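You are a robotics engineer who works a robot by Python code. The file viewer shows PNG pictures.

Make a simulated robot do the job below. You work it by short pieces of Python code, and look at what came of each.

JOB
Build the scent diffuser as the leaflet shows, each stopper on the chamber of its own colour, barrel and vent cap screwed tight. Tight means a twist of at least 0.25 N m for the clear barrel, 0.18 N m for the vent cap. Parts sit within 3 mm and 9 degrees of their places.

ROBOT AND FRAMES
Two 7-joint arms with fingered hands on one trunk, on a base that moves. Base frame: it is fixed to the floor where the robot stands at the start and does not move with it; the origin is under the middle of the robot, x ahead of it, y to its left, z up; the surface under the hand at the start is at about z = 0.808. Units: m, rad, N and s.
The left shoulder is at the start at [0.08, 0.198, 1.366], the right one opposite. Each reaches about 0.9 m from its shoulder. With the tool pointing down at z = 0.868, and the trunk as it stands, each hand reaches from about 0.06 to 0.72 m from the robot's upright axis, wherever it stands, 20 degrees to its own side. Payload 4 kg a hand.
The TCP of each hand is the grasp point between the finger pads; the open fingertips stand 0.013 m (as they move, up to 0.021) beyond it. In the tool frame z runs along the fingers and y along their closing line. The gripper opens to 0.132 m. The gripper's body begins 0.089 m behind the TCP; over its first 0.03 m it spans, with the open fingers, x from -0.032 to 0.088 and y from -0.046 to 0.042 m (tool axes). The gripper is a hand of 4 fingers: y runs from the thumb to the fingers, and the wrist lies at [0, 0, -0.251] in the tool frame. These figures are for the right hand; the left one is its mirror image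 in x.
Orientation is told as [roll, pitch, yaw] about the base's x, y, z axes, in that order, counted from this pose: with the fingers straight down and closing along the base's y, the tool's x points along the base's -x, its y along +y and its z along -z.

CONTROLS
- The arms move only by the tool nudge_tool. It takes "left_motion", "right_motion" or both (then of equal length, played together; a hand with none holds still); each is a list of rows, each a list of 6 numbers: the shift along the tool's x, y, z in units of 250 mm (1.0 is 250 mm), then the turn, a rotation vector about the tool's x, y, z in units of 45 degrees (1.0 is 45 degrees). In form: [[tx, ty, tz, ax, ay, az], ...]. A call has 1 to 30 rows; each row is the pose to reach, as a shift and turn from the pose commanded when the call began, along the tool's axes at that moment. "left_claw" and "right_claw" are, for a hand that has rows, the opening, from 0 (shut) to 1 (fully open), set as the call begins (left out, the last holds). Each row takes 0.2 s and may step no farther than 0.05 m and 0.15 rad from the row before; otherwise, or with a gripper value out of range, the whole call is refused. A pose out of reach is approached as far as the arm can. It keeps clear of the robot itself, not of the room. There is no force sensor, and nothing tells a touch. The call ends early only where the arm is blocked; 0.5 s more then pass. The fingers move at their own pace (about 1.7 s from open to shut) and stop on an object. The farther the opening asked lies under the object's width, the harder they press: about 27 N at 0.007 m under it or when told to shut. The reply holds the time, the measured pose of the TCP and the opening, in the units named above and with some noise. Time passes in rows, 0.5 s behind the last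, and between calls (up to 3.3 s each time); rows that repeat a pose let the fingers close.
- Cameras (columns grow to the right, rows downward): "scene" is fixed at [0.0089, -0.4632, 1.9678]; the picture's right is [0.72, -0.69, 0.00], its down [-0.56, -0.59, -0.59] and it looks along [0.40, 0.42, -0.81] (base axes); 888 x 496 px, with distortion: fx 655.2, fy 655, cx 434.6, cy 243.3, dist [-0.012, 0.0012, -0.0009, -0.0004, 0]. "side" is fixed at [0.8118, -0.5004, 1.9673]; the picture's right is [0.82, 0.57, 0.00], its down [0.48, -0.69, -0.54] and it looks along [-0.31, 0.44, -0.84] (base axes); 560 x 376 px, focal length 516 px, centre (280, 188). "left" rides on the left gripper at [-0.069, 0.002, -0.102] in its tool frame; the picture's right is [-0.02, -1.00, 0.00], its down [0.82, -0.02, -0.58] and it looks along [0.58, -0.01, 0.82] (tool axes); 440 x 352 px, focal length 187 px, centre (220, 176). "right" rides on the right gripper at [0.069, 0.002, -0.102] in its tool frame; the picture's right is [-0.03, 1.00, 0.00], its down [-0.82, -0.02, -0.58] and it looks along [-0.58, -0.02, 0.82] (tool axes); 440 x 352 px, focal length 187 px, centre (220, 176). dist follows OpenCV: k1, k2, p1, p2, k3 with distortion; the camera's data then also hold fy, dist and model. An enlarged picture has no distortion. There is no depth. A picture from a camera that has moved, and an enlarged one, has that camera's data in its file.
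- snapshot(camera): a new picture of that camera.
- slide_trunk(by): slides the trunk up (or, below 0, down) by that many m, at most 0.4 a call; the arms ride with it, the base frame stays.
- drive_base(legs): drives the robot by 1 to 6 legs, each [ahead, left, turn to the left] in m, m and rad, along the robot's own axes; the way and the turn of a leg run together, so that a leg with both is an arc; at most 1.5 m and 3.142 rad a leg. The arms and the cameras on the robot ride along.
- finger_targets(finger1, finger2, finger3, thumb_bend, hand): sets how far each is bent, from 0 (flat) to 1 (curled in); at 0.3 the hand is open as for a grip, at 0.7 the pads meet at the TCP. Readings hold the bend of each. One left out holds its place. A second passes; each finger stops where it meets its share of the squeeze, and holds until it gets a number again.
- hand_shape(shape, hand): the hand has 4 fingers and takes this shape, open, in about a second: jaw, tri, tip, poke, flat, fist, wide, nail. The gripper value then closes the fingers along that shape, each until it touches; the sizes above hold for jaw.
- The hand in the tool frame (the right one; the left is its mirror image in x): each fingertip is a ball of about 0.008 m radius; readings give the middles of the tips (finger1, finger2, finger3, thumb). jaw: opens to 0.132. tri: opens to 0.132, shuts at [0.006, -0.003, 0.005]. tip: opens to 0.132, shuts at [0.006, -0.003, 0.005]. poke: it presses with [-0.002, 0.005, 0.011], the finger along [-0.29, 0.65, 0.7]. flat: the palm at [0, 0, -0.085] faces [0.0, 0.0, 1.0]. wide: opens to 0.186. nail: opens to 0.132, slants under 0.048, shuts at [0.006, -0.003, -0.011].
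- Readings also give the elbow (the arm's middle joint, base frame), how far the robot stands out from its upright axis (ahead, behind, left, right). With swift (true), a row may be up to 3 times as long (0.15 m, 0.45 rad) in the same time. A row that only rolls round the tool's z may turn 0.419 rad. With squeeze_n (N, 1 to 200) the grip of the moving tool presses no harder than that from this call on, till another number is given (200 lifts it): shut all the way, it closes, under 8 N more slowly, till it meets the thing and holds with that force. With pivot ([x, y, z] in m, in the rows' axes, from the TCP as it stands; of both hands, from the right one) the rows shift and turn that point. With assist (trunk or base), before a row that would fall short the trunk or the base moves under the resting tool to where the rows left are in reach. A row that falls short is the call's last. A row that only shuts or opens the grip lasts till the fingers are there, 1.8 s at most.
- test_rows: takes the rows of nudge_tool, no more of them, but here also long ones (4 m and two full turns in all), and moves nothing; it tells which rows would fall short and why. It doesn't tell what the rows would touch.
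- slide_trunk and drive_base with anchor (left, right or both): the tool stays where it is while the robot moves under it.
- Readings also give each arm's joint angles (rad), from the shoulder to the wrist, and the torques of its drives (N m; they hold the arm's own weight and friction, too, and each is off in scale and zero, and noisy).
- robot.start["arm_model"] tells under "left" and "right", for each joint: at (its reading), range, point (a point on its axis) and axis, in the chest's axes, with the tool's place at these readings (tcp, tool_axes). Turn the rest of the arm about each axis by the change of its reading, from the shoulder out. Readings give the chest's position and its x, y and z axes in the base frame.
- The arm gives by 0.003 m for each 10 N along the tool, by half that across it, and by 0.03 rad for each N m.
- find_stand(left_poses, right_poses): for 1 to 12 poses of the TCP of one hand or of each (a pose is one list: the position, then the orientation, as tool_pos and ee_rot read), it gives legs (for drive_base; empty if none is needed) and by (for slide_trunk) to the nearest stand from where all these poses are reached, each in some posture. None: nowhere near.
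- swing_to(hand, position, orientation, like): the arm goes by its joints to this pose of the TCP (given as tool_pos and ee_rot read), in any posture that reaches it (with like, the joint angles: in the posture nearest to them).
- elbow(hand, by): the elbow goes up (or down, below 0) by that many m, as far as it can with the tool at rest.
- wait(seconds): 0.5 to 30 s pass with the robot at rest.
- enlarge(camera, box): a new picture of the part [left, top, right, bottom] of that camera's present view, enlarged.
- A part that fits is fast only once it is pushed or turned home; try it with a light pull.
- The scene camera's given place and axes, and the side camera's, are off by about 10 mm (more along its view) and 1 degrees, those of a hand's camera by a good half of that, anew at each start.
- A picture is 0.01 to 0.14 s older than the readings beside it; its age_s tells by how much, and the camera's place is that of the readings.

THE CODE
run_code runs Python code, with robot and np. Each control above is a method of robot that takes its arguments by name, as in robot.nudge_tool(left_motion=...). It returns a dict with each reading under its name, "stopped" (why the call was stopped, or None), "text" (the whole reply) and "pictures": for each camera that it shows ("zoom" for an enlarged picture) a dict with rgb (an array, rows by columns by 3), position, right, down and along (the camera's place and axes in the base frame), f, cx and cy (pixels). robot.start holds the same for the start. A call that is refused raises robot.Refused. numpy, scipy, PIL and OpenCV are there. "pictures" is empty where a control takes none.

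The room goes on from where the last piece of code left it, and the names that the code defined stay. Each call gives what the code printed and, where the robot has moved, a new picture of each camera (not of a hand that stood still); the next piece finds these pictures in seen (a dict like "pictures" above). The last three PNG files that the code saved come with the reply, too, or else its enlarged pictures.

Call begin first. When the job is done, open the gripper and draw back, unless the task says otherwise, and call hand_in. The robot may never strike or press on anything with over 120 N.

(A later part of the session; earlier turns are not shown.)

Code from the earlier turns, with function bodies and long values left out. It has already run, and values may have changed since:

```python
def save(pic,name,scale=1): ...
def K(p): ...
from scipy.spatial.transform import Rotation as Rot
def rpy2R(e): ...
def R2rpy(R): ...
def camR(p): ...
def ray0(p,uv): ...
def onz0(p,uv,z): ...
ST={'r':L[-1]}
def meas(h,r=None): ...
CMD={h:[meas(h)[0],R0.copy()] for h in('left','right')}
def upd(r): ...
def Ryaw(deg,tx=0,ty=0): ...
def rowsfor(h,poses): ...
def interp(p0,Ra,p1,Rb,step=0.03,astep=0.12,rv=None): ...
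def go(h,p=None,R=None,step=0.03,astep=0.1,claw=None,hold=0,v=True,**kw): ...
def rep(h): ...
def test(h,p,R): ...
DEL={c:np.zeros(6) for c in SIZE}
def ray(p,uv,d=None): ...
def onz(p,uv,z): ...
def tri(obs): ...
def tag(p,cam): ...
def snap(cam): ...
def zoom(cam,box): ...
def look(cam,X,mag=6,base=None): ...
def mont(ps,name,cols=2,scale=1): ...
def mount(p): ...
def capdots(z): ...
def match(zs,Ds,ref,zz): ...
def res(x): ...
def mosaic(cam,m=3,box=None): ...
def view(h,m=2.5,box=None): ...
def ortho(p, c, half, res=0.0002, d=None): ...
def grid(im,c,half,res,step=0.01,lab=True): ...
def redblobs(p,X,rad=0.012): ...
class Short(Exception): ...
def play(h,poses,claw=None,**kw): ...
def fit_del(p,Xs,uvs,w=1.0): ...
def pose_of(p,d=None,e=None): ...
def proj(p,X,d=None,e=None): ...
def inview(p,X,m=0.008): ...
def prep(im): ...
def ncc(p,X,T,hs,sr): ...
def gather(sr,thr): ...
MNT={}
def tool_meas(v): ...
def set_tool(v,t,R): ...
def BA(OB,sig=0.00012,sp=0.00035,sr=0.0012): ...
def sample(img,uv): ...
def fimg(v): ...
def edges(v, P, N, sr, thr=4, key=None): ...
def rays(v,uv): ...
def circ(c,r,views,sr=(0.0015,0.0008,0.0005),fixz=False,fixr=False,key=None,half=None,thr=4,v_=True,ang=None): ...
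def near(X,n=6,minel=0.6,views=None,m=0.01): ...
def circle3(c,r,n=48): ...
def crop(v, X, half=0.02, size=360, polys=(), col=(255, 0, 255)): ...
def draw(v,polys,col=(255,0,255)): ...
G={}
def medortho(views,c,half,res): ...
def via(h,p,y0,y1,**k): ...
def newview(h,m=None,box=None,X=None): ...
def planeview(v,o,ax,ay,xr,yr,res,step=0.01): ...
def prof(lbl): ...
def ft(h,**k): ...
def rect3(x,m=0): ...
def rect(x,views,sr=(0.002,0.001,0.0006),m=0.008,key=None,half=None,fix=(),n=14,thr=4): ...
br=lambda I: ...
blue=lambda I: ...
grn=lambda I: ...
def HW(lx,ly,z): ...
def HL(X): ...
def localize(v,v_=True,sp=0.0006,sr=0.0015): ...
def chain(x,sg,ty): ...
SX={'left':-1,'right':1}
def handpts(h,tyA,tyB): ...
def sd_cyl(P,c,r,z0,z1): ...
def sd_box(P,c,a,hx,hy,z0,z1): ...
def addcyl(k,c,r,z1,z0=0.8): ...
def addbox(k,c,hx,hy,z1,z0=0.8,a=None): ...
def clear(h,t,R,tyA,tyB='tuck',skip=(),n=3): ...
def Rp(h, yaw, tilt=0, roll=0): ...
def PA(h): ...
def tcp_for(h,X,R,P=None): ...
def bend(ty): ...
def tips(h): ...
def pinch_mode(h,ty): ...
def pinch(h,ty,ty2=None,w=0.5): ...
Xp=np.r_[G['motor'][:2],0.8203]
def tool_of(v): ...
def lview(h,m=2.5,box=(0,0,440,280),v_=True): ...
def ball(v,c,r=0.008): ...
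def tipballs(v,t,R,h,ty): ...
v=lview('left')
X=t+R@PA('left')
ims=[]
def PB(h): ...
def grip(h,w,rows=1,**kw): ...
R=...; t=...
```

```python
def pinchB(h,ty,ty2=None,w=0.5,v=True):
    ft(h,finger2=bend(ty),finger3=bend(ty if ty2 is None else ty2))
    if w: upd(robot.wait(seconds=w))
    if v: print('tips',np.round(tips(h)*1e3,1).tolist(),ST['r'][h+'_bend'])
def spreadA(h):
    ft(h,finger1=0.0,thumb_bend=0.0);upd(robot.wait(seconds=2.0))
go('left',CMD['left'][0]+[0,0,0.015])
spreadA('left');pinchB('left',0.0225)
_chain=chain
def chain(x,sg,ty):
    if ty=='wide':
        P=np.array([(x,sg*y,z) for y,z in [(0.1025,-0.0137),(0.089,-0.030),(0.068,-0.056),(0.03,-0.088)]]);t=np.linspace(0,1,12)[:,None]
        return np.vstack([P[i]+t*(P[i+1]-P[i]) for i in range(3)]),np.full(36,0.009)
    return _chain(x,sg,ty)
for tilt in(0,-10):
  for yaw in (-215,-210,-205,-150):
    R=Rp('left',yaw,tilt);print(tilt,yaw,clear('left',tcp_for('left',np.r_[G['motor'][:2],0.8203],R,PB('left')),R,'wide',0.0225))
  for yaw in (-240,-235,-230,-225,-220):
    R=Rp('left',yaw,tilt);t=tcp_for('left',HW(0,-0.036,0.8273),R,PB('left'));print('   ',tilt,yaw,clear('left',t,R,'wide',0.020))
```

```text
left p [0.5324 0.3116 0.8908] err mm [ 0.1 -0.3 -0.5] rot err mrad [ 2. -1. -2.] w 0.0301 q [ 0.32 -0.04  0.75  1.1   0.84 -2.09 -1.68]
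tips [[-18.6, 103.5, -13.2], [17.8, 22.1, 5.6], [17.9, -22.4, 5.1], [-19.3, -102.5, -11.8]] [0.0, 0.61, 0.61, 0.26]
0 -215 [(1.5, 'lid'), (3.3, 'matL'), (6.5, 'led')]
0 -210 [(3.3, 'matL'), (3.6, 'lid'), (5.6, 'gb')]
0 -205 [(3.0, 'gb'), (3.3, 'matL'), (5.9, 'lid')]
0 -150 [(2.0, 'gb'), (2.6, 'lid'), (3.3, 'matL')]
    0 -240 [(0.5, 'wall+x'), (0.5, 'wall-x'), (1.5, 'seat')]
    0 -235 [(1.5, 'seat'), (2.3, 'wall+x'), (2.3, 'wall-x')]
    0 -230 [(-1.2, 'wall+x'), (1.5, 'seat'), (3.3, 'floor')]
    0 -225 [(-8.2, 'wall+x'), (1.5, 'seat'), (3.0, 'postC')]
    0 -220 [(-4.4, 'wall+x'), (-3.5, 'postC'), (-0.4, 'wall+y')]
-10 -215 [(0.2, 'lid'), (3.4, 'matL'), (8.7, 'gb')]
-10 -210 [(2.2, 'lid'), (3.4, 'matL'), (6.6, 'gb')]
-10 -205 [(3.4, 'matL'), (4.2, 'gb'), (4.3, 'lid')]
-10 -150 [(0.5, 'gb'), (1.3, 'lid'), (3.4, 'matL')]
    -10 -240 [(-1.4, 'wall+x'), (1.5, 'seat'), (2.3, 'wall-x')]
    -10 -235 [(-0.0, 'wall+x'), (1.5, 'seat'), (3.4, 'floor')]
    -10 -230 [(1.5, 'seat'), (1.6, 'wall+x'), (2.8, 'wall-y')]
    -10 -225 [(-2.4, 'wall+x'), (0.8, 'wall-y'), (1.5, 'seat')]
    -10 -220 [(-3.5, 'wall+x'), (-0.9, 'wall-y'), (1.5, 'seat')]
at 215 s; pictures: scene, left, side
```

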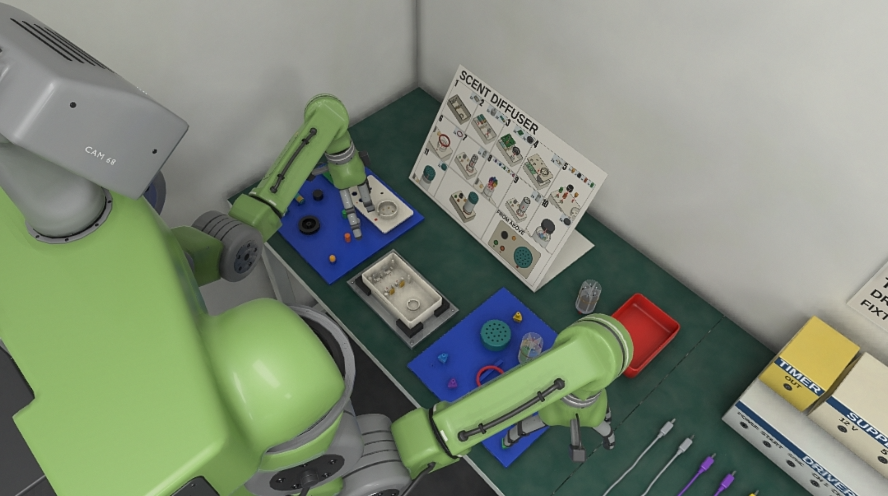

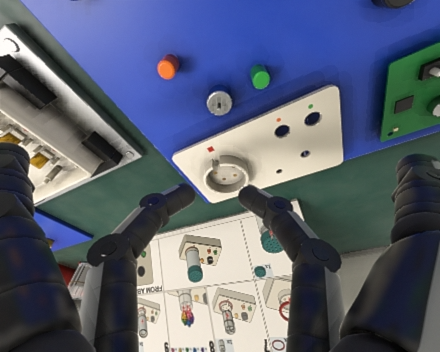

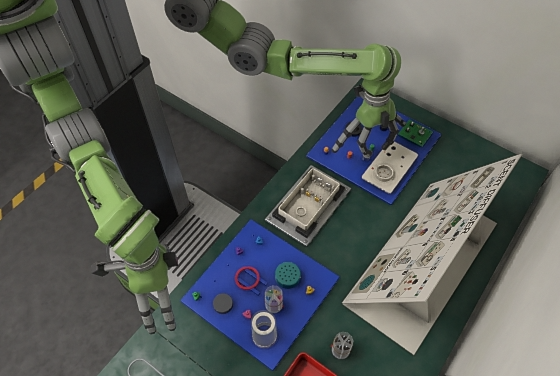

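```python
def tipballs(v,t,R,h,ty,pair='B'): return [ball(v,t+R@np.array([(-1 if pair=='B' else 1)*SX[h]*0.018,s*ty,0.005])) for s in(1,-1)]
def goP(h,X,R=None,P=None,**k):
    R=CMD[h][1] if R is None else R
    return go(h,np.array(X[:3])-R@(PB(h) if P is None else P),R,**k)
def fixviews(X,half=0.04,size=440,polys=(),cams=('scene','side')):
    out=[]
    for c in cams:
        z=look(c,X);out.append(crop(z,X,half,size,polys))
    return out
R=Rp('left',-209,0);Xp=np.r_[G['motor'][:2],0.8203]
goP('left',Xp+[0,0,0.05],R);goP('left',Xp+[0,0,0.022],step=0.015,hold=1)
v=lview('left');t,R=tool_of(v);d=Xp+[0,0,0.022]-(t+R@PB('left'));print(d)
go('left',CMD['left'][0]+d+[0,0,-0.022],step=0.006,hold=1)
v=lview('left');t,R=tool_of(v);print('pinch centre - target',(t+R@PB('left')-Xp)*1e3)
mont([crop(v,Xp,0.04,440,tipballs(v,t,R,'left',0.0225)+[circle3(G['motor'],0.01)])]+fixviews(Xp,polys=[circle3(G['motor'],0.01)]),'a.png',3)
```

```text
left p [0.5028 0.3298 0.876 ] err mm [0.8 0.7 0.7] rot err mrad [ 2. -2. -2.] w 0.1899 q [ 0.3  -0.03  0.76  1.04  0.77 -2.19 -1.61]
left p [0.5015 0.3299 0.8482] err mm [-0.5  0.8  0.9] rot err mrad [ 1.  0. -3.] w 0.19 q [ 0.3   0.    0.68  1.02  0.71 -2.09 -1.67]
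loc [ 2.74  1.59 -0.44 -0.52  0.41  0.5 ] n 36 med 0.083
tool by vision - cmd [-0.22  0.28 -0.02] [ 4.1  3.4 -1.4]
[ 0.0002 -0.0003  0.0001]
left p [0.5022 0.3305 0.8258] err mm [-0.   1.7  0.4] rot err mrad [ 1.  0. -1.] w 0.19 q [ 0.3   0.03  0.62  0.99  0.66 -2.   -1.72]
loc [ 0.27 -0.74 -0.48 -0.61 -0.15  0.05] n 18 med 0.042
tool by vision - cmd [-0.23  1.    0.09] [ 1.7  1.  -1.3]
pinch centre - target [0.0014 0.7027 0.1648]
at 218 s; pictures: scene, left, side, a.png
```

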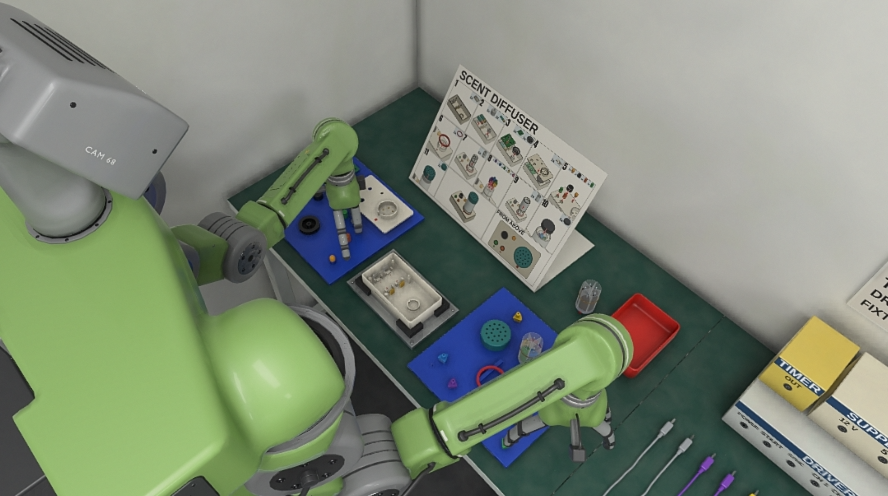

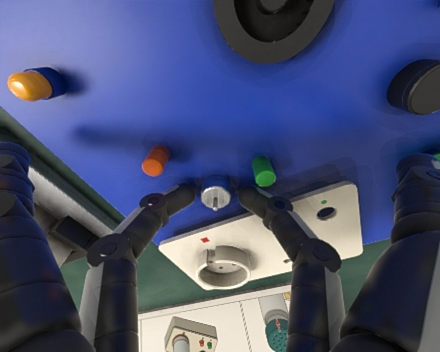

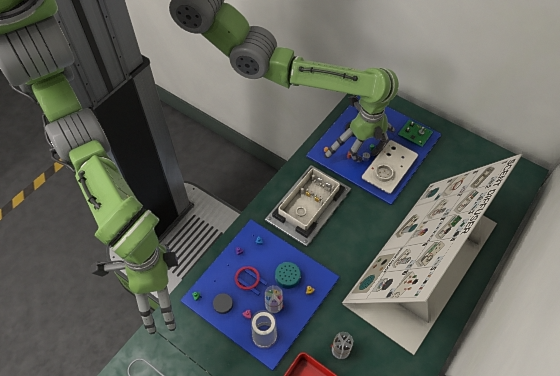

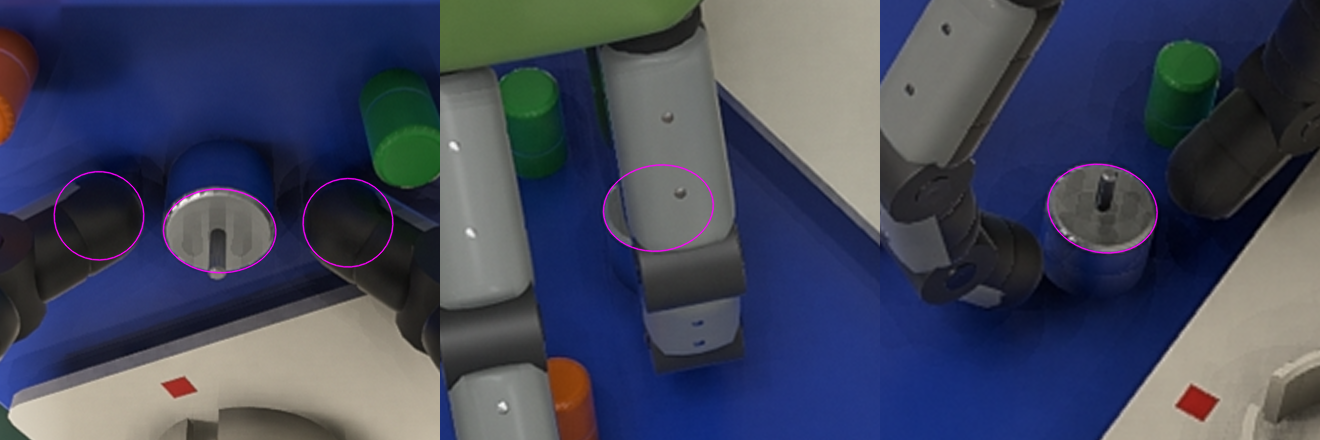

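```python
go('left',CMD['left'][0]+[0,-0.0007,0],hold=1)
v0=lview('left');t0,R0_=tool_of(v0);print('pinch centre - target',(t0+R0_@PB('left')-Xp)*1e3)
pinchB('left',0.0145,w=1.0)
def tview(h,Xt,m=5,tool=None):
    # zoom of the hand camera on a tool point; camera pose expressed through the given (or commanded) tool pose
    t,R=tool or (CMD[h][0],CMD[h][1]);b=snap(h);tool_meas(b);set_tool(b,t,R)
    z=look(h,t+R@np.array(Xt),m,b);tool_meas(z);set_tool(z,t,R);return z
z=tview('left',PB('left'),5,(t0,R0_));c1=circ(G['motor'][:3],G['motor'][3],[z],fixz=True,fixr=True);print((c1-G['motor'])*1e3)
ims=[crop(z,Xp,0.03,440,[circle3(c1,0.01)])]
go('left',CMD['left'][0]+[0,0,0.03],step=0.008,hold=1)
z=tview('left',PB('left'),5,(t0,R0_));c2=circ(G['motor'][:3],G['motor'][3],[z],fixz=True,fixr=True);print((c2-G['motor'])*1e3)
ims+=[crop(z,Xp,0.03,440,[circle3(c2,0.01)])]+fixviews(Xp+[0,0,0.03],0.03,cams=['side'])
mont(ims,'a.png',3);print(tips('left'))
```

```text
left p [0.502  0.3293 0.8258] err mm [-0.2  1.2  0.4] rot err mrad [ 1.  0. -3.] w 0.19 q [ 0.3   0.02  0.62  0.99  0.66 -2.   -1.72]
loc [-0.28 -0.36 -0.12 -0.37  0.42 -0.19] n 16 med 0.026
tool by vision - cmd [-0.91  0.7   0.62] [ 1.9  0.1 -2.8]
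pinch centre - target [-0.6872 -0.3113  0.7028]
tips [[-18.6, 103.5, -13.2], [17.7, 15.6, 5.0], [18.6, -15.2, 5.2], [-19.3, -102.5, -11.8]] [0.0, 0.65, 0.66, 0.28]
circ [516.89 319.66 823.84   9.96] n 56 inl 0.72
[-0.8442 -0.6792  0.      0.    ]
left p [0.5022 0.3286 0.8551] err mm [-0.   0.5 -0.3] rot err mrad [ 3. -1. -3.] w 0.19 q [ 0.3  -0.01  0.71  1.02  0.72 -2.12 -1.65]
circ [516.82 319.6  823.84   9.96] n 53 inl 0.73
[-0.9159 -0.741   0.      0.    ]
[[-0.0186  0.1035 -0.0132]
 [ 0.0177  0.0156  0.005 ]
 [ 0.0186 -0.0152  0.0052]
 [-0.0193 -0.1025 -0.0118]]
at 222 s; pictures: scene, left, side, a.png
```

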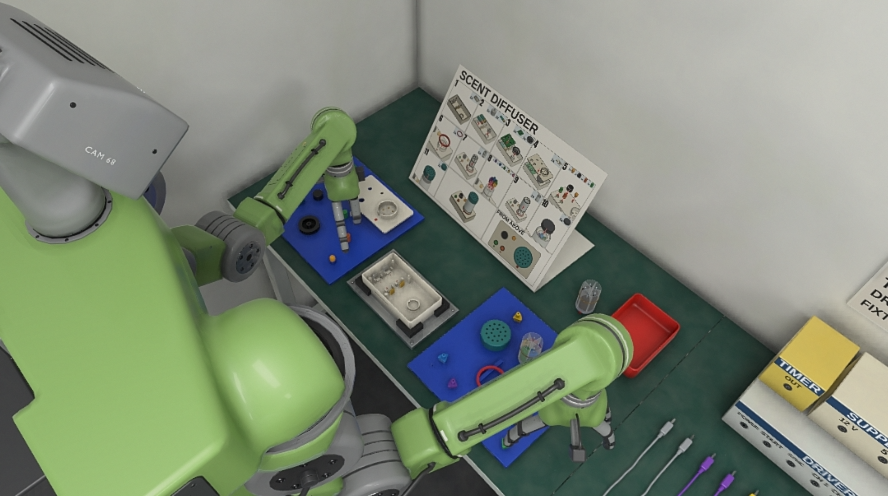

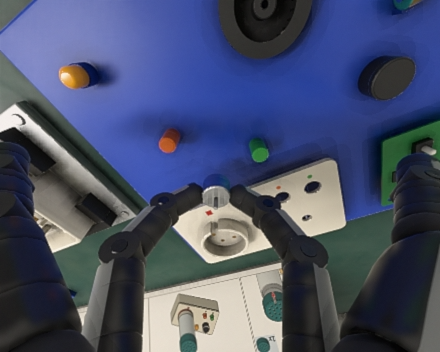

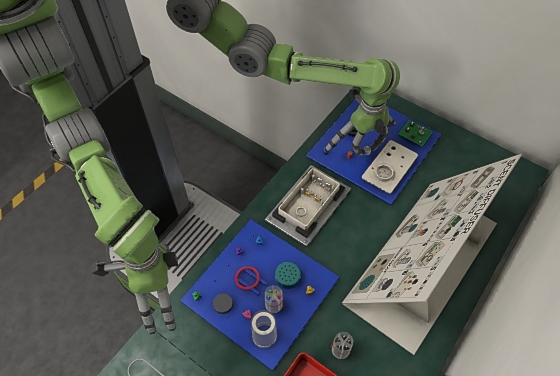

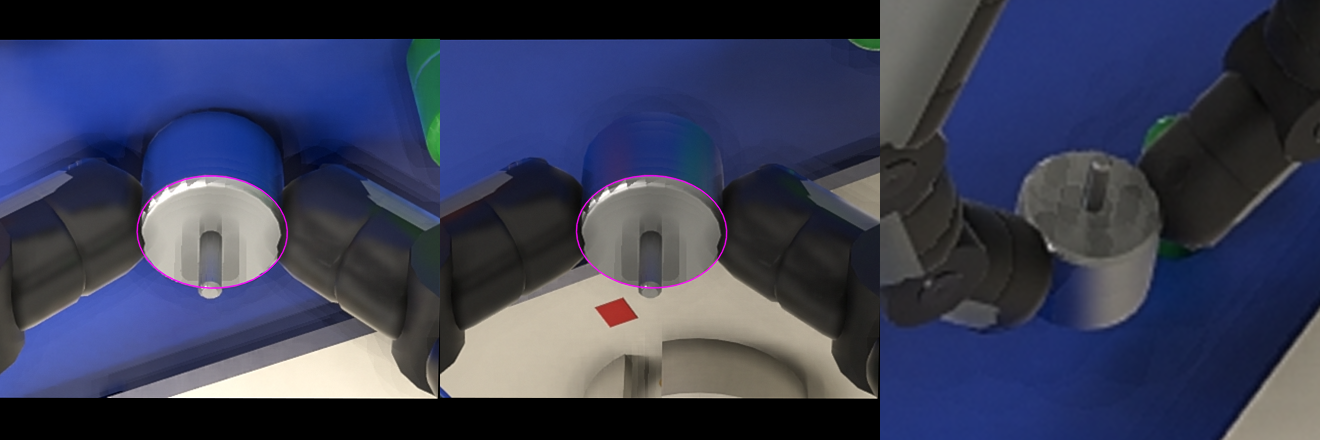

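```python
Pm=R0_.T@(c2[:3]-t0)   # motor top circle in the tool frame
print(Pm)
def cylpolys(v,c,r,z0,z1):
    o,_=pose_of(v);w=(np.array(c[:2])-o[:2]);d=np.linalg.norm(w);a=np.arctan2(w[1],w[0]);b=np.arccos(-r/d) if d>r else np.pi
    L=[circle3(np.r_[c[:2],z1],r),circle3(np.r_[c[:2],z0],r)]
    for s in(1,-1):
        q=np.array(c[:2])+r*np.array([np.cos(a+s*b),np.sin(a+s*b)]);L.append(np.array([np.r_[q,z0],np.r_[q,z1]]))
    return L
go('left',CMD['left'][0]+[0,0,0.04])
R=Rp('left',-235.5,0);seat=HW(0,-0.036,0);print(seat,G['ring_o'],G['ring_i'])
goP('left',seat+[0,0,0.895],R,Pm)
goP('left',seat+[0,0,0.862],R,Pm,step=0.01,hold=1)
v=lview('left');t,R=tool_of(v);X=t+R@Pm;print('motor by hand cam',(X-seat)*1e3)
zh=look('left',X,5,v if False else snap('left'));tool_meas(zh);set_tool(zh,t,R)
zf=[look(c,X) for c in('scene','side')]
c3=circ(X,0.00996,[zh]+zf,fixr=True);print((c3[:3]-seat)*1e3)
mont([crop(z,X-[0,0,0.008],0.03,480,cylpolys(z,c3,0.01,c3[2]-0.0158,c3[2])+[circle3(G['ring_o'],0.0134)]) for z in [v]+zf],'a.png',3)
```

```text
[0.018  0.0005 0.0022]
left p [0.5027 0.3307 0.896 ] err mm [0.5 2.6 0.6] rot err mrad [ 3. -1. -3.] w 0.19 q [ 0.3  -0.04  0.8   1.05  0.83 -2.29 -1.55]
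[0.4681 0.0731 0.    ] [0.4681 0.073  0.8206 0.0134] [0.4681 0.0731 0.8196 0.0103]
left p [0.4586 0.0866 0.8963] err mm [ 0.3 -1.6 -0.9] rot err mrad [-1.  1. -3.] w 0.19 q [-0.28 -0.27  0.95  1.16  0.86 -2.33 -1.4 ]
left p [0.4581 0.0879 0.8636] err mm [-0.2 -0.3 -0.6] rot err mrad [-1.  1. -3.] w 0.19 q [-0.28 -0.24  0.85  1.15  0.78 -2.2  -1.48]
loc [-0.25 -0.61  0.87  0.4   0.54 -0.32] n 89 med 0.032
tool by vision - cmd [-0.26 -0.56  0.1 ] [-0.6  0.9 -4.8]
motor by hand cam [ -0.3341  -0.6057 862.0965]
circ [467.61  72.78 862.57   9.96] n 136 inl 0.6
[ -0.5111  -0.3193 862.5689]
at 226 s; pictures: scene, left, side, a.png
```

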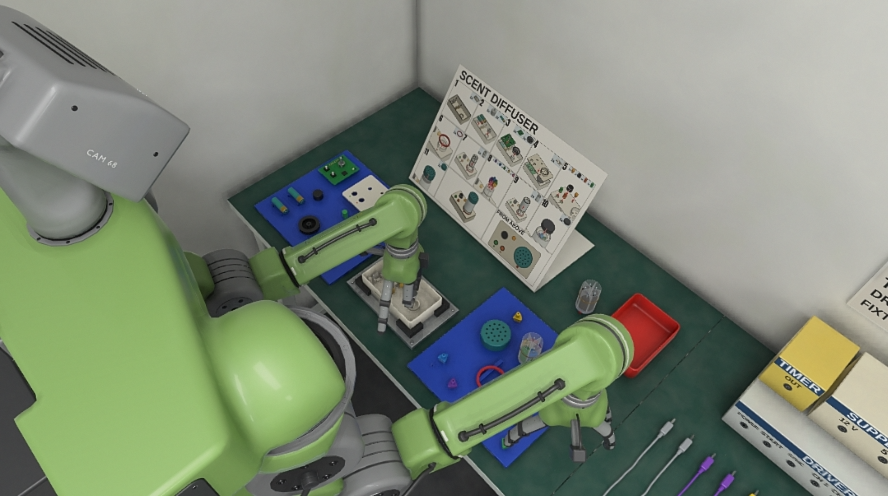

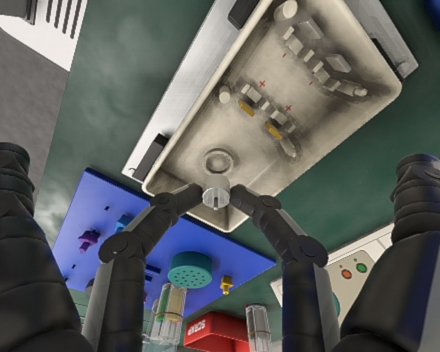

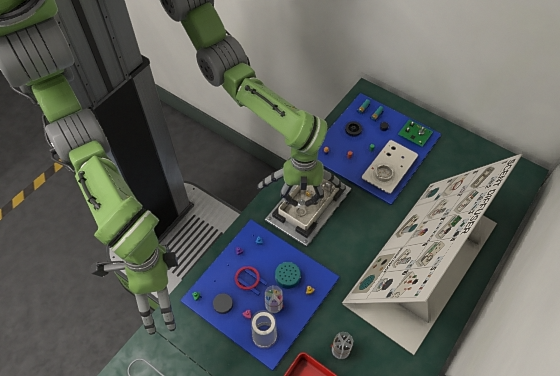

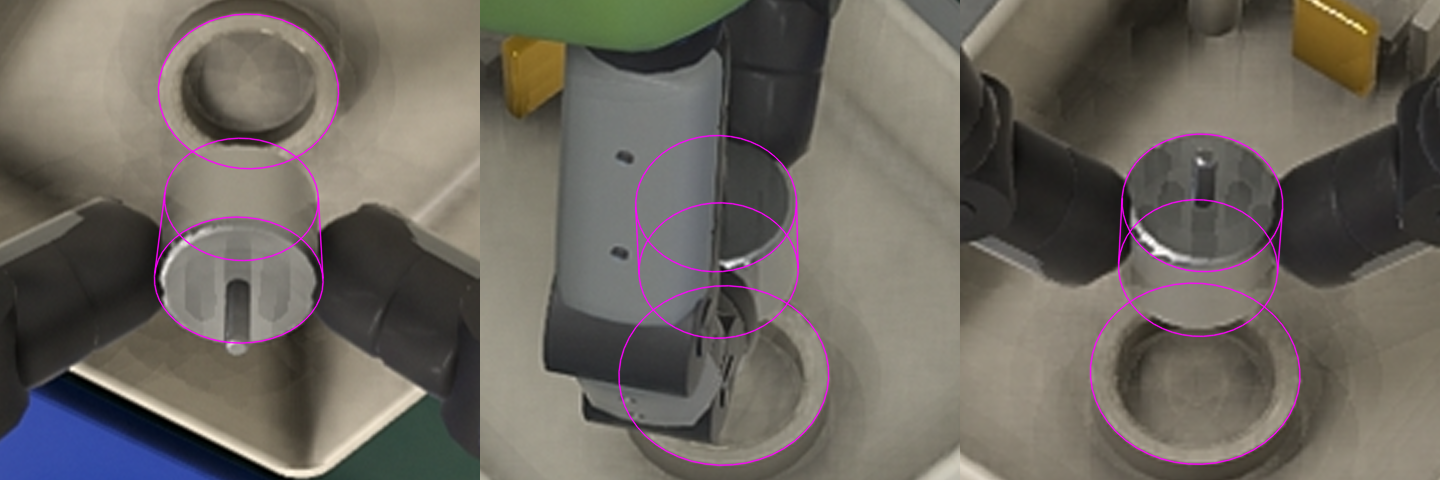

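```python
Pm=R.T@(c3[:3]-t);print(Pm)
def align(h,Pt,X,tol=0.00018,n=4,zc=True,m=2.0):
    for i in range(n):
        v=lview(h,m,v_=False);t,R=tool_of(v);d=np.array(X[:3])-(t+R@Pt)
        print(' align',np.round(d*1e3,2),'rot',np.round(Rot.from_matrix(R@CMD[h][1].T).as_rotvec()*1e3,1))
        if np.linalg.norm(d[:2])<tol or i==n-1: return v,t,R
        if not zc: d[2]=0
        if np.linalg.norm(d)>0.004: raise Exception('large offset')
        go(h,CMD[h][0]+d*0.9,hold=1,v=False)
def where(h,Pt,m=2.0):
    v=lview(h,m,v_=False);t,R=tool_of(v);X=t+R@Pt;print(' at',np.round(X*1e3,2),'lag vs cmd',np.round((t-CMD[h][0])*1e3,2),np.round(Rot.from_matrix(R@CMD[h][1].T).as_rotvec()*1e3,1),'tq',ST['r'][h+'_joint torques']);return v,X
go('left',CMD['left'][0]+[0.0004,0.0003,-0.0245],step=0.005,hold=1)
v,t,R=align('left',Pm,seat+[0,0,0.838])
X=t+R@Pm;zf=[look(c,X) for c in('scene','side')]
c3=circ(X,0.00996,[v]+zf,fixr=True);print((c3[:3]-seat)*1e3)
mont([crop(z,X-[0,0,0.008],0.05,480,cylpolys(z,c3,0.01,c3[2]-0.015,c3[2])+[circle3(G['ring_o'],0.0134)]) for z in [v]+zf],'a.png',3)
```

```text
[0.0177 0.0005 0.0017]
left p [0.4589 0.0876 0.839 ] err mm [ 0.2 -0.9 -0.7] rot err mrad [-1.  1. -3.] w 0.19 q [-0.28 -0.21  0.78  1.14  0.72 -2.11 -1.54]
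 align [ 0.34 -0.17 -0.12] rot [-0.1  1.  -5.5]
 align [ 0.02 -0.4   0.41] rot [ 0.2  1.3 -4.8]
 align [-0.36  0.24 -0.12] rot [-0.9  1.  -5.1]
 align [-0.3  -0.05 -0.16] rot [-0.9  1.1 -5.1]
circ [467.86  72.58 838.02   9.96] n 124 inl 0.35
[ -0.2539  -0.5188 838.0232]
at 229 s; pictures: scene, left, side, a.png
```

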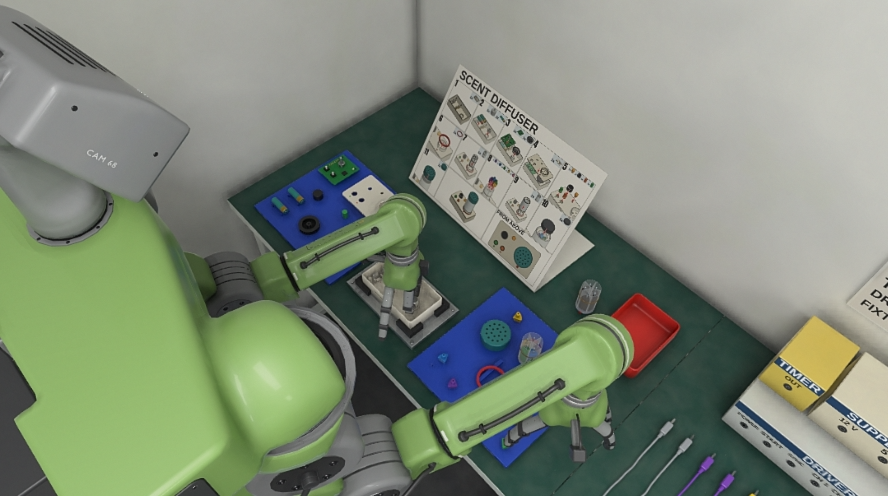

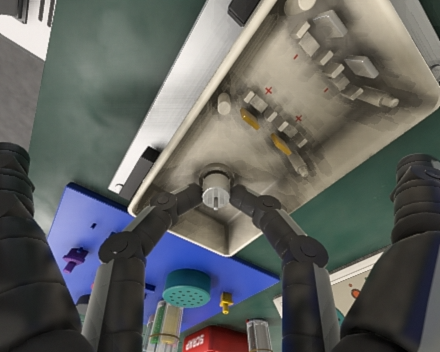

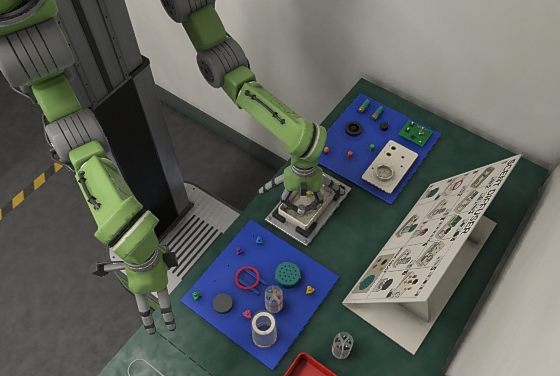

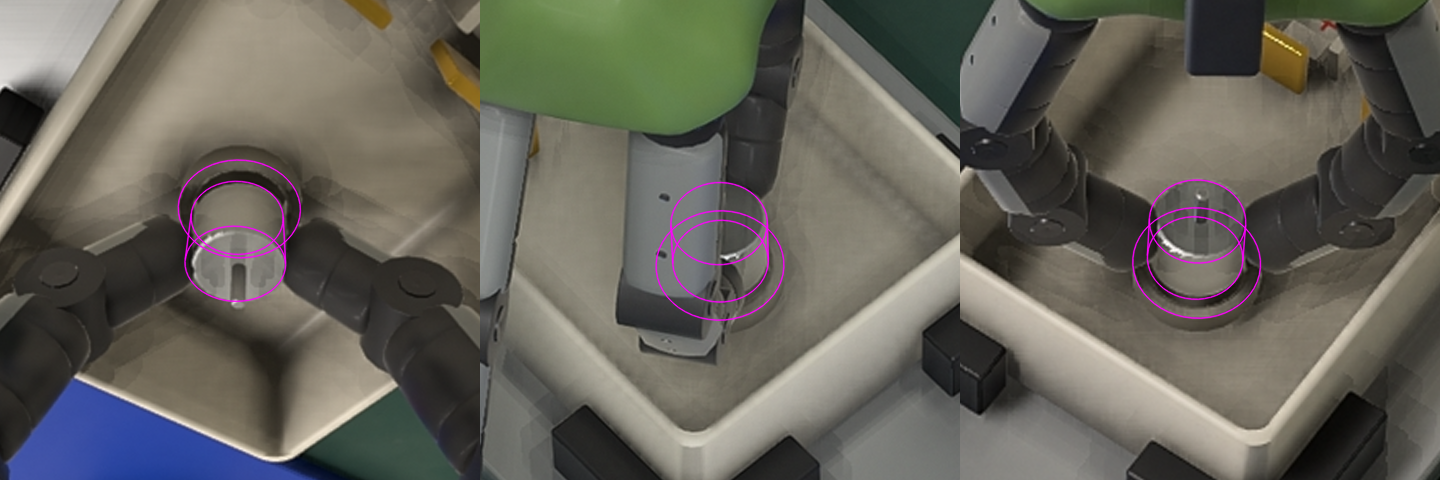

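```python
for dz in (-0.003,-0.002,-0.002):
    go('left',CMD['left'][0]+[0,0,dz],step=0.001,hold=1,v=False)
    v,X=where('left',Pm)
    if (tool_of(v)[0]-CMD['left'][0])[2]>0.0012: break
z=look('left',X,5);tool_meas(z);set_tool(z,*tool_of(v))
zf=[look(c,X) for c in('scene','side')]
mont([crop(z,X-[0,0,0.008],0.03,480,[circle3(X,0.01),circle3(G['ring_o'],0.0134)]) for z in [z]+zf],'a.png',3)
```

```text
at [468.14  73.13 834.61] lag vs cmd [-0.11 -0.19 -0.54] [-1.7  0.8 -5.5] tq [0.89, 10.3, 11.07, 4.38, -0.13, 0.09, -0.13]
 at [467.95  73.02 832.29] lag vs cmd [-0.3  -0.31 -0.83] [-0.5  0.7 -5.1] tq [0.92, 9.7, 11.13, 4.11, -0.07, -0.09, -0.14]
 at [468.2   73.64 831.1 ] lag vs cmd [-0.04  0.32 -0.02] [-0.6  1.7 -5.3] tq [0.78, 10.02, 11.13, 4.03, -0.17, 0.13, -0.16]
at 232 s; pictures: scene, left, side, a.png
```

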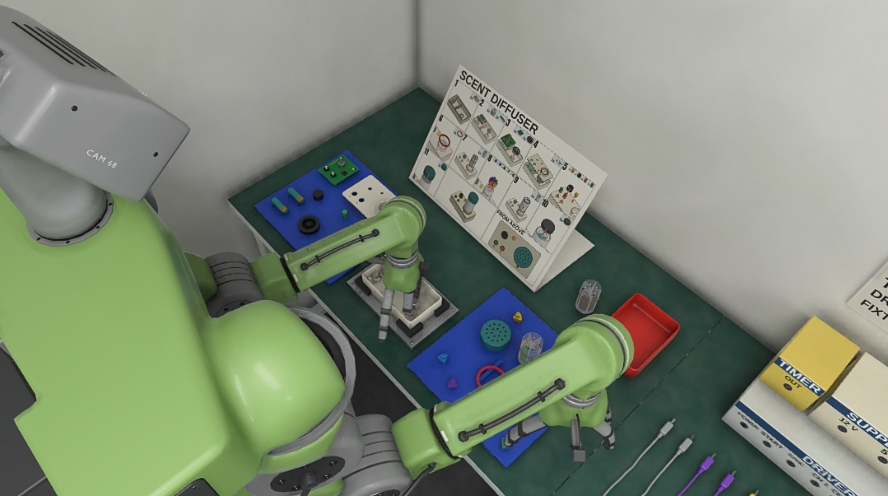

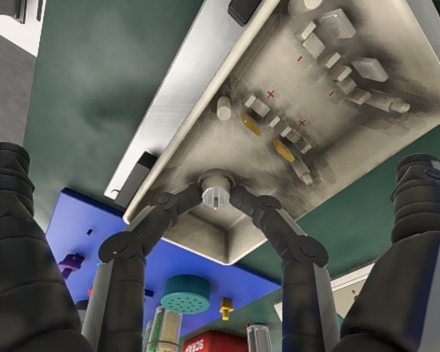

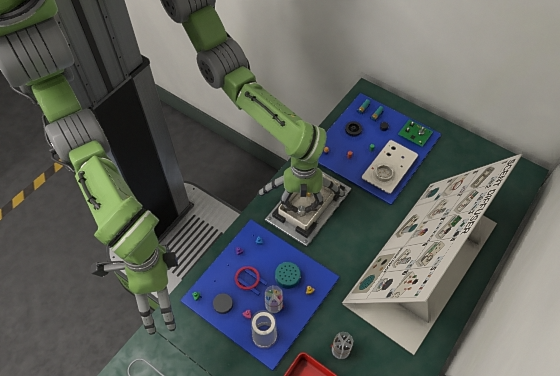

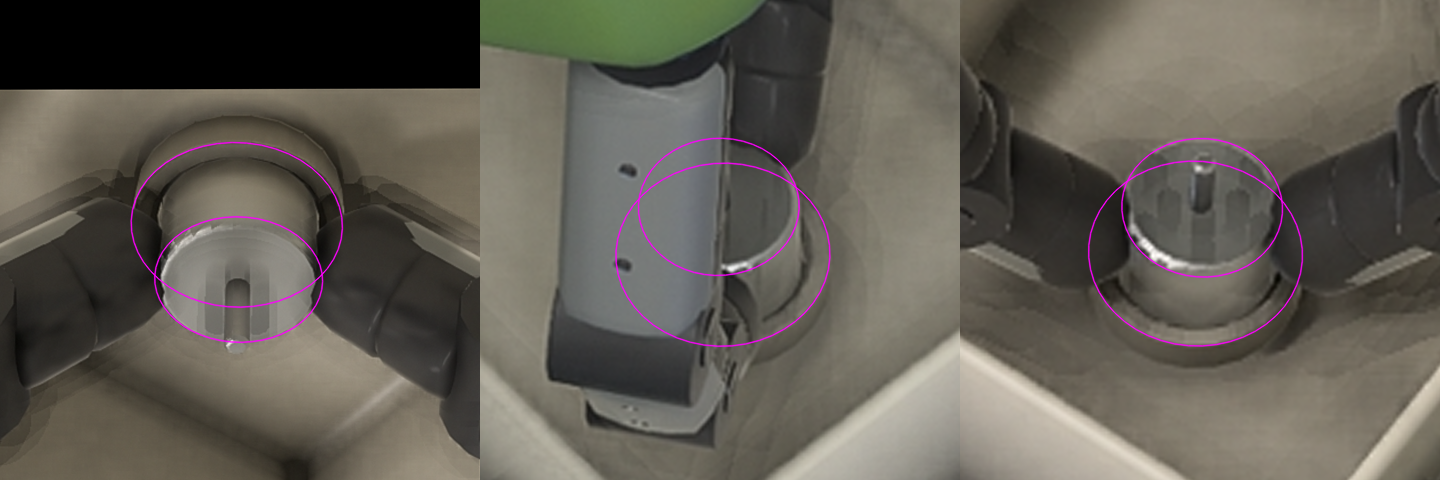

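```python
AM=robot.start['arm_model']
def fk(h,r=None):
    r=r or ST['r'];m=AM[h];q=np.array(r[h+'_joint angles'])-np.array(m['at']);Rr=np.eye(3);tt=np.zeros(3);P=[];A=[]
    for i in range(7):
        p=Rr@np.array(m['point'][i])+tt;a=Rr@np.array(m['axis'][i]);a/=np.linalg.norm(a);P.append(p);A.append(a)
        Q=Rot.from_rotvec(a*q[i]).as_matrix();Rr=Q@Rr;tt=Q@(tt-p)+p
    C=np.array(r['chest axes']).T;c=np.array(r['chest position'])
    return c+C@(Rr@np.array(m['tcp'])+tt),np.array(P)@C.T+c,np.array(A)@C.T
def tq(h,n=4):
    L=[np.array(ST['r'][h+'_joint torques'])]+[np.array(upd(robot.wait(seconds=0.5))[h+'_joint torques']) for i in range(n-1)];return np.mean(L,0)
def force(h,dt,X):
    t,P,A=fk(h);J=np.cross(A,np.array(X[:3])-P);w=1/np.array([0.3,0.4,0.4,0.3,0.1,0.1,0.1])
    return np.linalg.lstsq(J*w[:,None],dt*w,rcond=None)[0]   # force that the hand exerts
print(fk('left')[0],meas('left')[0])
T0=tq('left')
for dz in (-0.0012,-0.0012,-0.0012):
    go('left',CMD['left'][0]+[0,0,dz],step=0.001,hold=1,v=False)
    v,X=where('left',Pm);Fz=force('left',tq('left',3)-T0,X);print('F',Fz)
    if Fz[2]<-10: break
z=look('left',X,5);tool_meas(z);set_tool(z,*tool_of(v))
zf=[look(c,X) for c in('scene','side')]
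c3=circ(np.r_[seat[:2],0.831],0.00996,[z]+zf,fixr=True)
mont([crop(z,X-[0,0,0.008],0.03,400,[circle3(c3,0.01),circle3(G['ring_o'],0.0134)]) for z in [z]+zf],'a.png',3)
```

```text
[0.4579 0.0891 0.8329] [0.4588 0.0884 0.8326]
 at [467.39  72.95 831.02] lag vs cmd [-0.86 -0.37  1.03] [-3.3 -1.1 -5.4] tq [0.98, 9.26, 9.66, 3.29, -0.33, 0.01, -0.11]
F [ 0.5981  0.0363 -3.0807]
 at [468.7   73.67 831.02] lag vs cmd [0.43 0.34 2.23] [-1.7 -3.7 -4.4] tq [0.95, 8.6, 8.34, 2.99, -0.17, 0.23, -0.15]
F [ 1.0582 -0.3725 -5.398 ]
 at [468.64  73.52 830.97] lag vs cmd [0.36 0.18 3.36] [-1.9 -5.  -4.1] tq [0.24, 7.82, 7.64, 2.61, 0.1, 0.44, -0.12]
F [ 1.615  -1.6765 -7.8706]
circ [468.43  72.93 830.41   9.96] n 121 inl 0.47
at 238 s; pictures: scene, side, a.png
```

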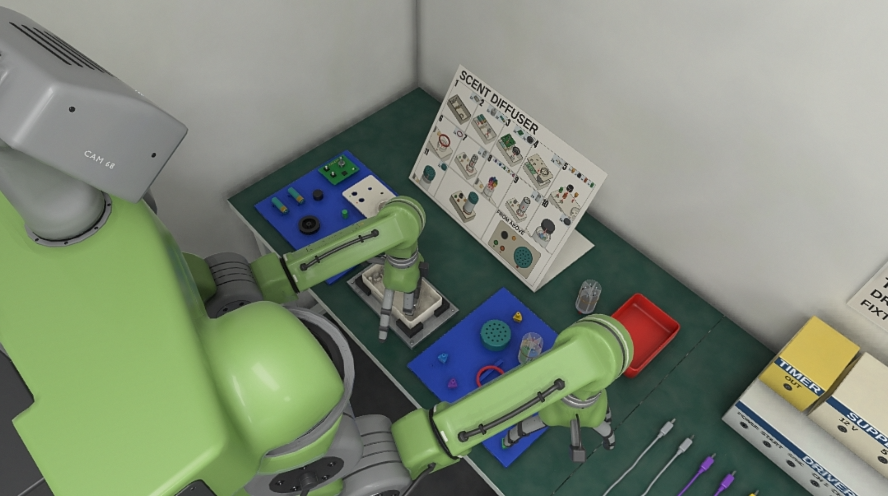

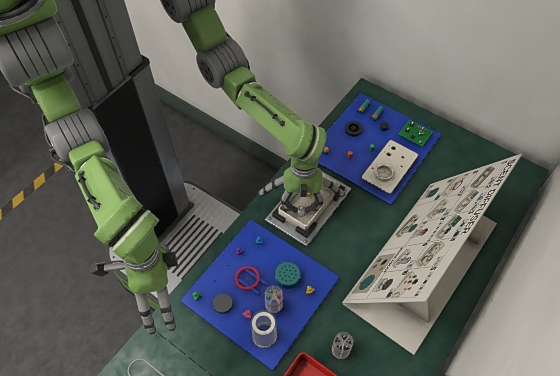

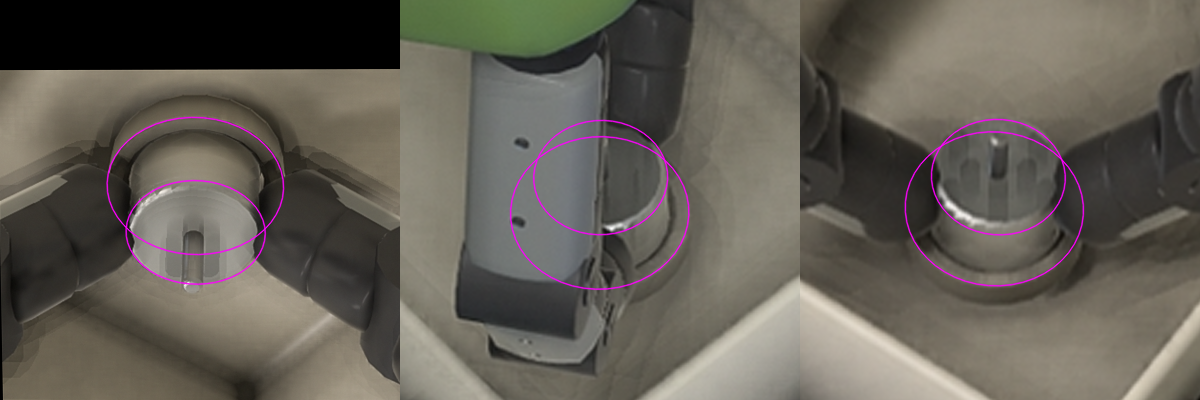

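```python
for dz in (0.0034,0.001,0.001):
    go('left',CMD['left'][0]+[0,0,dz],step=0.001,hold=1,v=False)
    v,X=where('left',Pm);Fz=force('left',tq('left',3)-T0,X);print('F',Fz)
    if Fz[2]>3: break
z=look('left',X,5);tool_meas(z);set_tool(z,*tool_of(v))
zf=[look(c,X) for c in('scene','side')]
c3=circ(X,0.00996,[z]+zf,fixr=True)
mont([crop(z,X-[0,0,0.008],0.03,400,[circle3(c3,0.01),circle3(G['ring_o'],0.0134)]) for z in [z]+zf],'a.png',3)
```

```text
at [468.3   73.34 831.43] lag vs cmd [0.03 0.   0.47] [-0.7 -2.8 -4.5] tq [-0.62, 9.36, 9.82, 3.25, 0.09, 0.0, -0.07]
F [-1.0199 -0.9032 -1.9973]
 at [468.22  73.43 831.76] lag vs cmd [-0.04  0.1  -0.2 ] [-1.2 -1.  -4.9] tq [0.76, 9.96, 10.51, 3.66, -0.05, -0.17, -0.13]
F [-0.5959  0.194   0.1055]
 at [468.57  73.68 832.14] lag vs cmd [ 0.32  0.36 -0.79] [-0.6  0.4 -5.4] tq [0.46, 10.14, 10.81, 4.18, -0.07, -0.09, -0.12]
F [-0.5876  0.0737  0.6597]
circ [468.39  73.21 831.36   9.96] n 115 inl 0.5
at 244 s; pictures: scene, side, a.png
```

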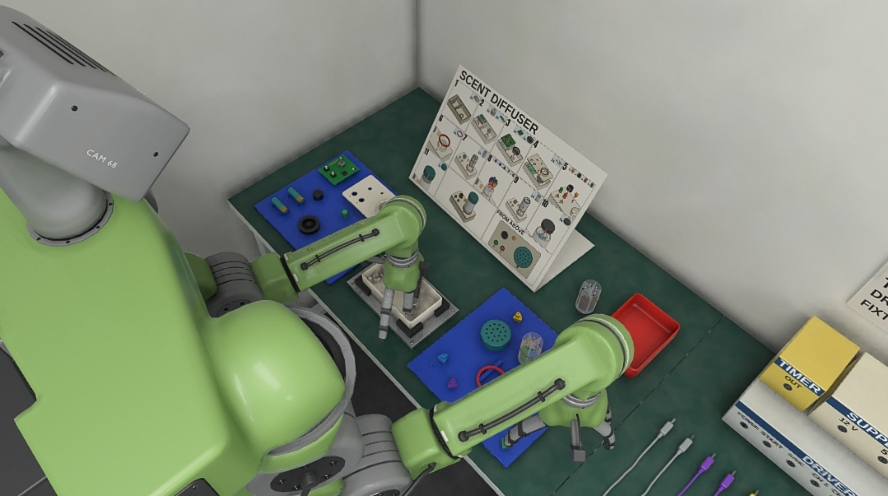

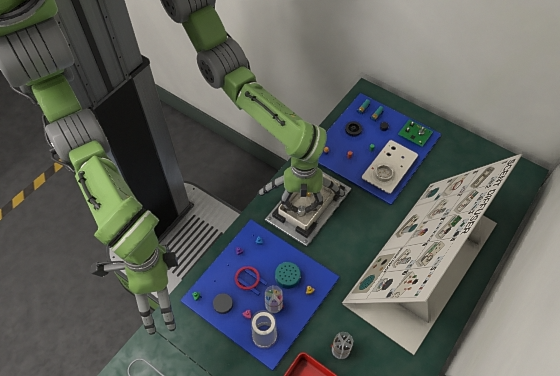

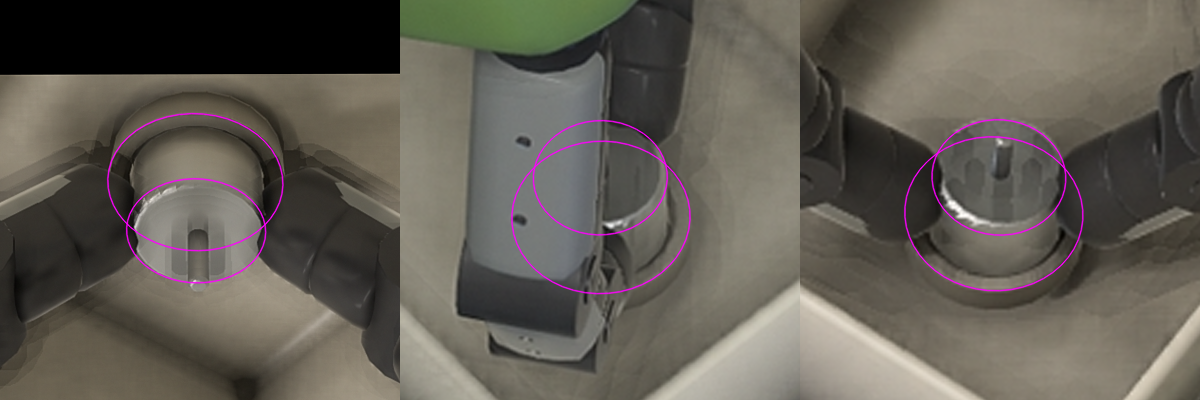

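```python
zc=CMD['left'][0][2]
go('left',CMD['left'][0]+[0,0,-0.005],step=0.001,hold=1,v=False)
for i in range(4):
    go('left',CMD['left'][0]+[0,0,-0.0013],step=0.001,hold=1,v=False)
    v,X=where('left',Pm);Fz=force('left',tq('left',3)-T0,X);print('F',Fz)
    if Fz[2]<-18: break
def heldcirc(h,v,X,r,**k):
    z=look(h,X,5);tool_meas(z);set_tool(z,*tool_of(v));zf=[look(c,X) for c in('scene','side')]
    c3=circ(X,r,[z]+zf,fixr=True,**k);return c3,[z]+zf
c3,zz=heldcirc('left',v,np.r_[seat[:2],0.8306],0.00996)
ims=[crop(z,seat+[0,0,0.825],0.025,400,[circle3(c3,0.01),circle3(G['ring_o'],0.0134)]) for z in zz]
go('left',np.r_[CMD['left'][0][:2],zc],step=0.002,hold=1,v=False)
v,X=where('left',Pm);print('F',force('left',tq('left',3)-T0,X))
c3,zz=heldcirc('left',v,np.r_[seat[:2],0.831],0.00996)
ims+=[crop(z,seat+[0,0,0.825],0.025,400,[circle3(c3,0.01),circle3(G['ring_o'],0.0134)]) for z in zz]
mont(ims,'a.png',3)
```

```text
at [468.52  73.12 829.99] lag vs cmd [ 0.26 -0.21  3.27] [-5.4 -1.2 -4.9] tq [0.01, 9.0, 8.23, 2.68, -0.53, 0.44, -0.08]
F [ 2.7297 -0.5947 -8.7457]
 at [467.9   72.63 831.59] lag vs cmd [-0.34 -0.67  6.09] [-9.1 -4.6 -6.3] tq [0.86, 6.59, 6.2, 1.77, -0.48, 0.73, -0.08]
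F [  3.6572  -0.713  -11.3861]
 at [468.14  72.47 829.6 ] lag vs cmd [-0.1  -0.83  5.4 ] [-8.  -5.6 -7.2] tq [1.15, 7.05, 6.61, 1.93, -0.47, 0.68, -0.03]
F [  5.2687  -0.8996 -13.5065]
 at [468.57  72.67 829.64] lag vs cmd [ 0.33 -0.63  6.71] [-10.   -5.8  -6.5] tq [0.29, 7.12, 6.39, 1.93, -0.19, 0.79, -0.08]
F [  4.7533  -0.6714 -13.9119]
circ [469.11  72.98 829.73   9.96] n 123 inl 0.42
 at [467.8   73.48 832.24] lag vs cmd [-0.47  0.14 -0.7 ] [-1.  -0.2 -3.9] tq [0.4, 10.84, 10.65, 3.79, -0.21, 0.13, -0.14]
F [ 0.0761 -0.0054 -0.8201]
circ [467.79  72.64 830.97   9.96] n 110 inl 0.41
at 258 s; pictures: scene, side, a.png
```

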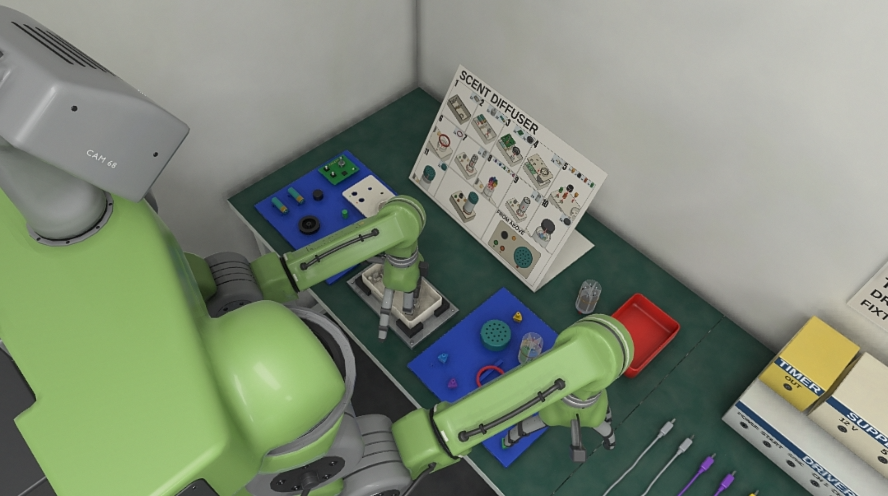

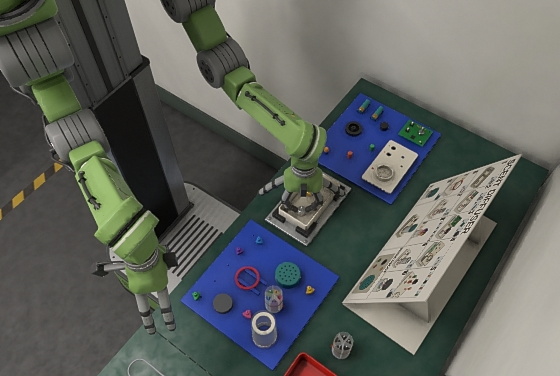

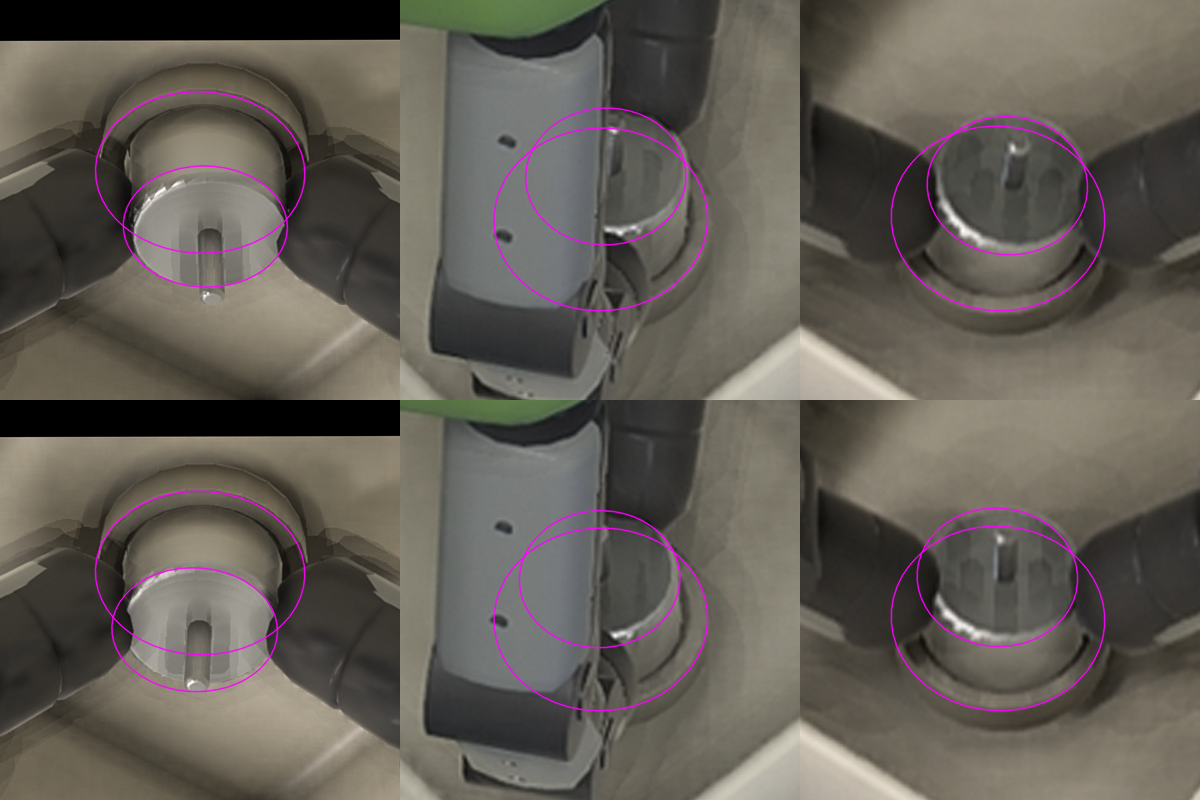

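```python
go('left',CMD['left'][0]+[0,0,0.002],step=0.001,hold=1,v=False)
v,X=where('left',Pm);print('F',force('left',tq('left',4)-T0,X))
c3,zz=heldcirc('left',v,np.r_[seat[:2],0.832],0.00996)
mont([crop(z,seat+[0,0,0.825],0.025,400,[circle3(np.r_[seat[:2],0.8308],0.01),circle3(G['ring_o'],0.0134)]) for z in zz],'a.png',3)
```

```text
at [468.3   74.03 834.18] lag vs cmd [ 0.06  0.72 -0.78] [-3.4  2.  -5.9] tq [0.63, 10.1, 10.99, 4.16, -0.06, -0.06, -0.1]
F [-0.2504  0.0475  0.2145]
circ [467.82  73.55 832.31   9.96] n 123 inl 0.42
at 260 s; pictures: scene, side, a.png
```

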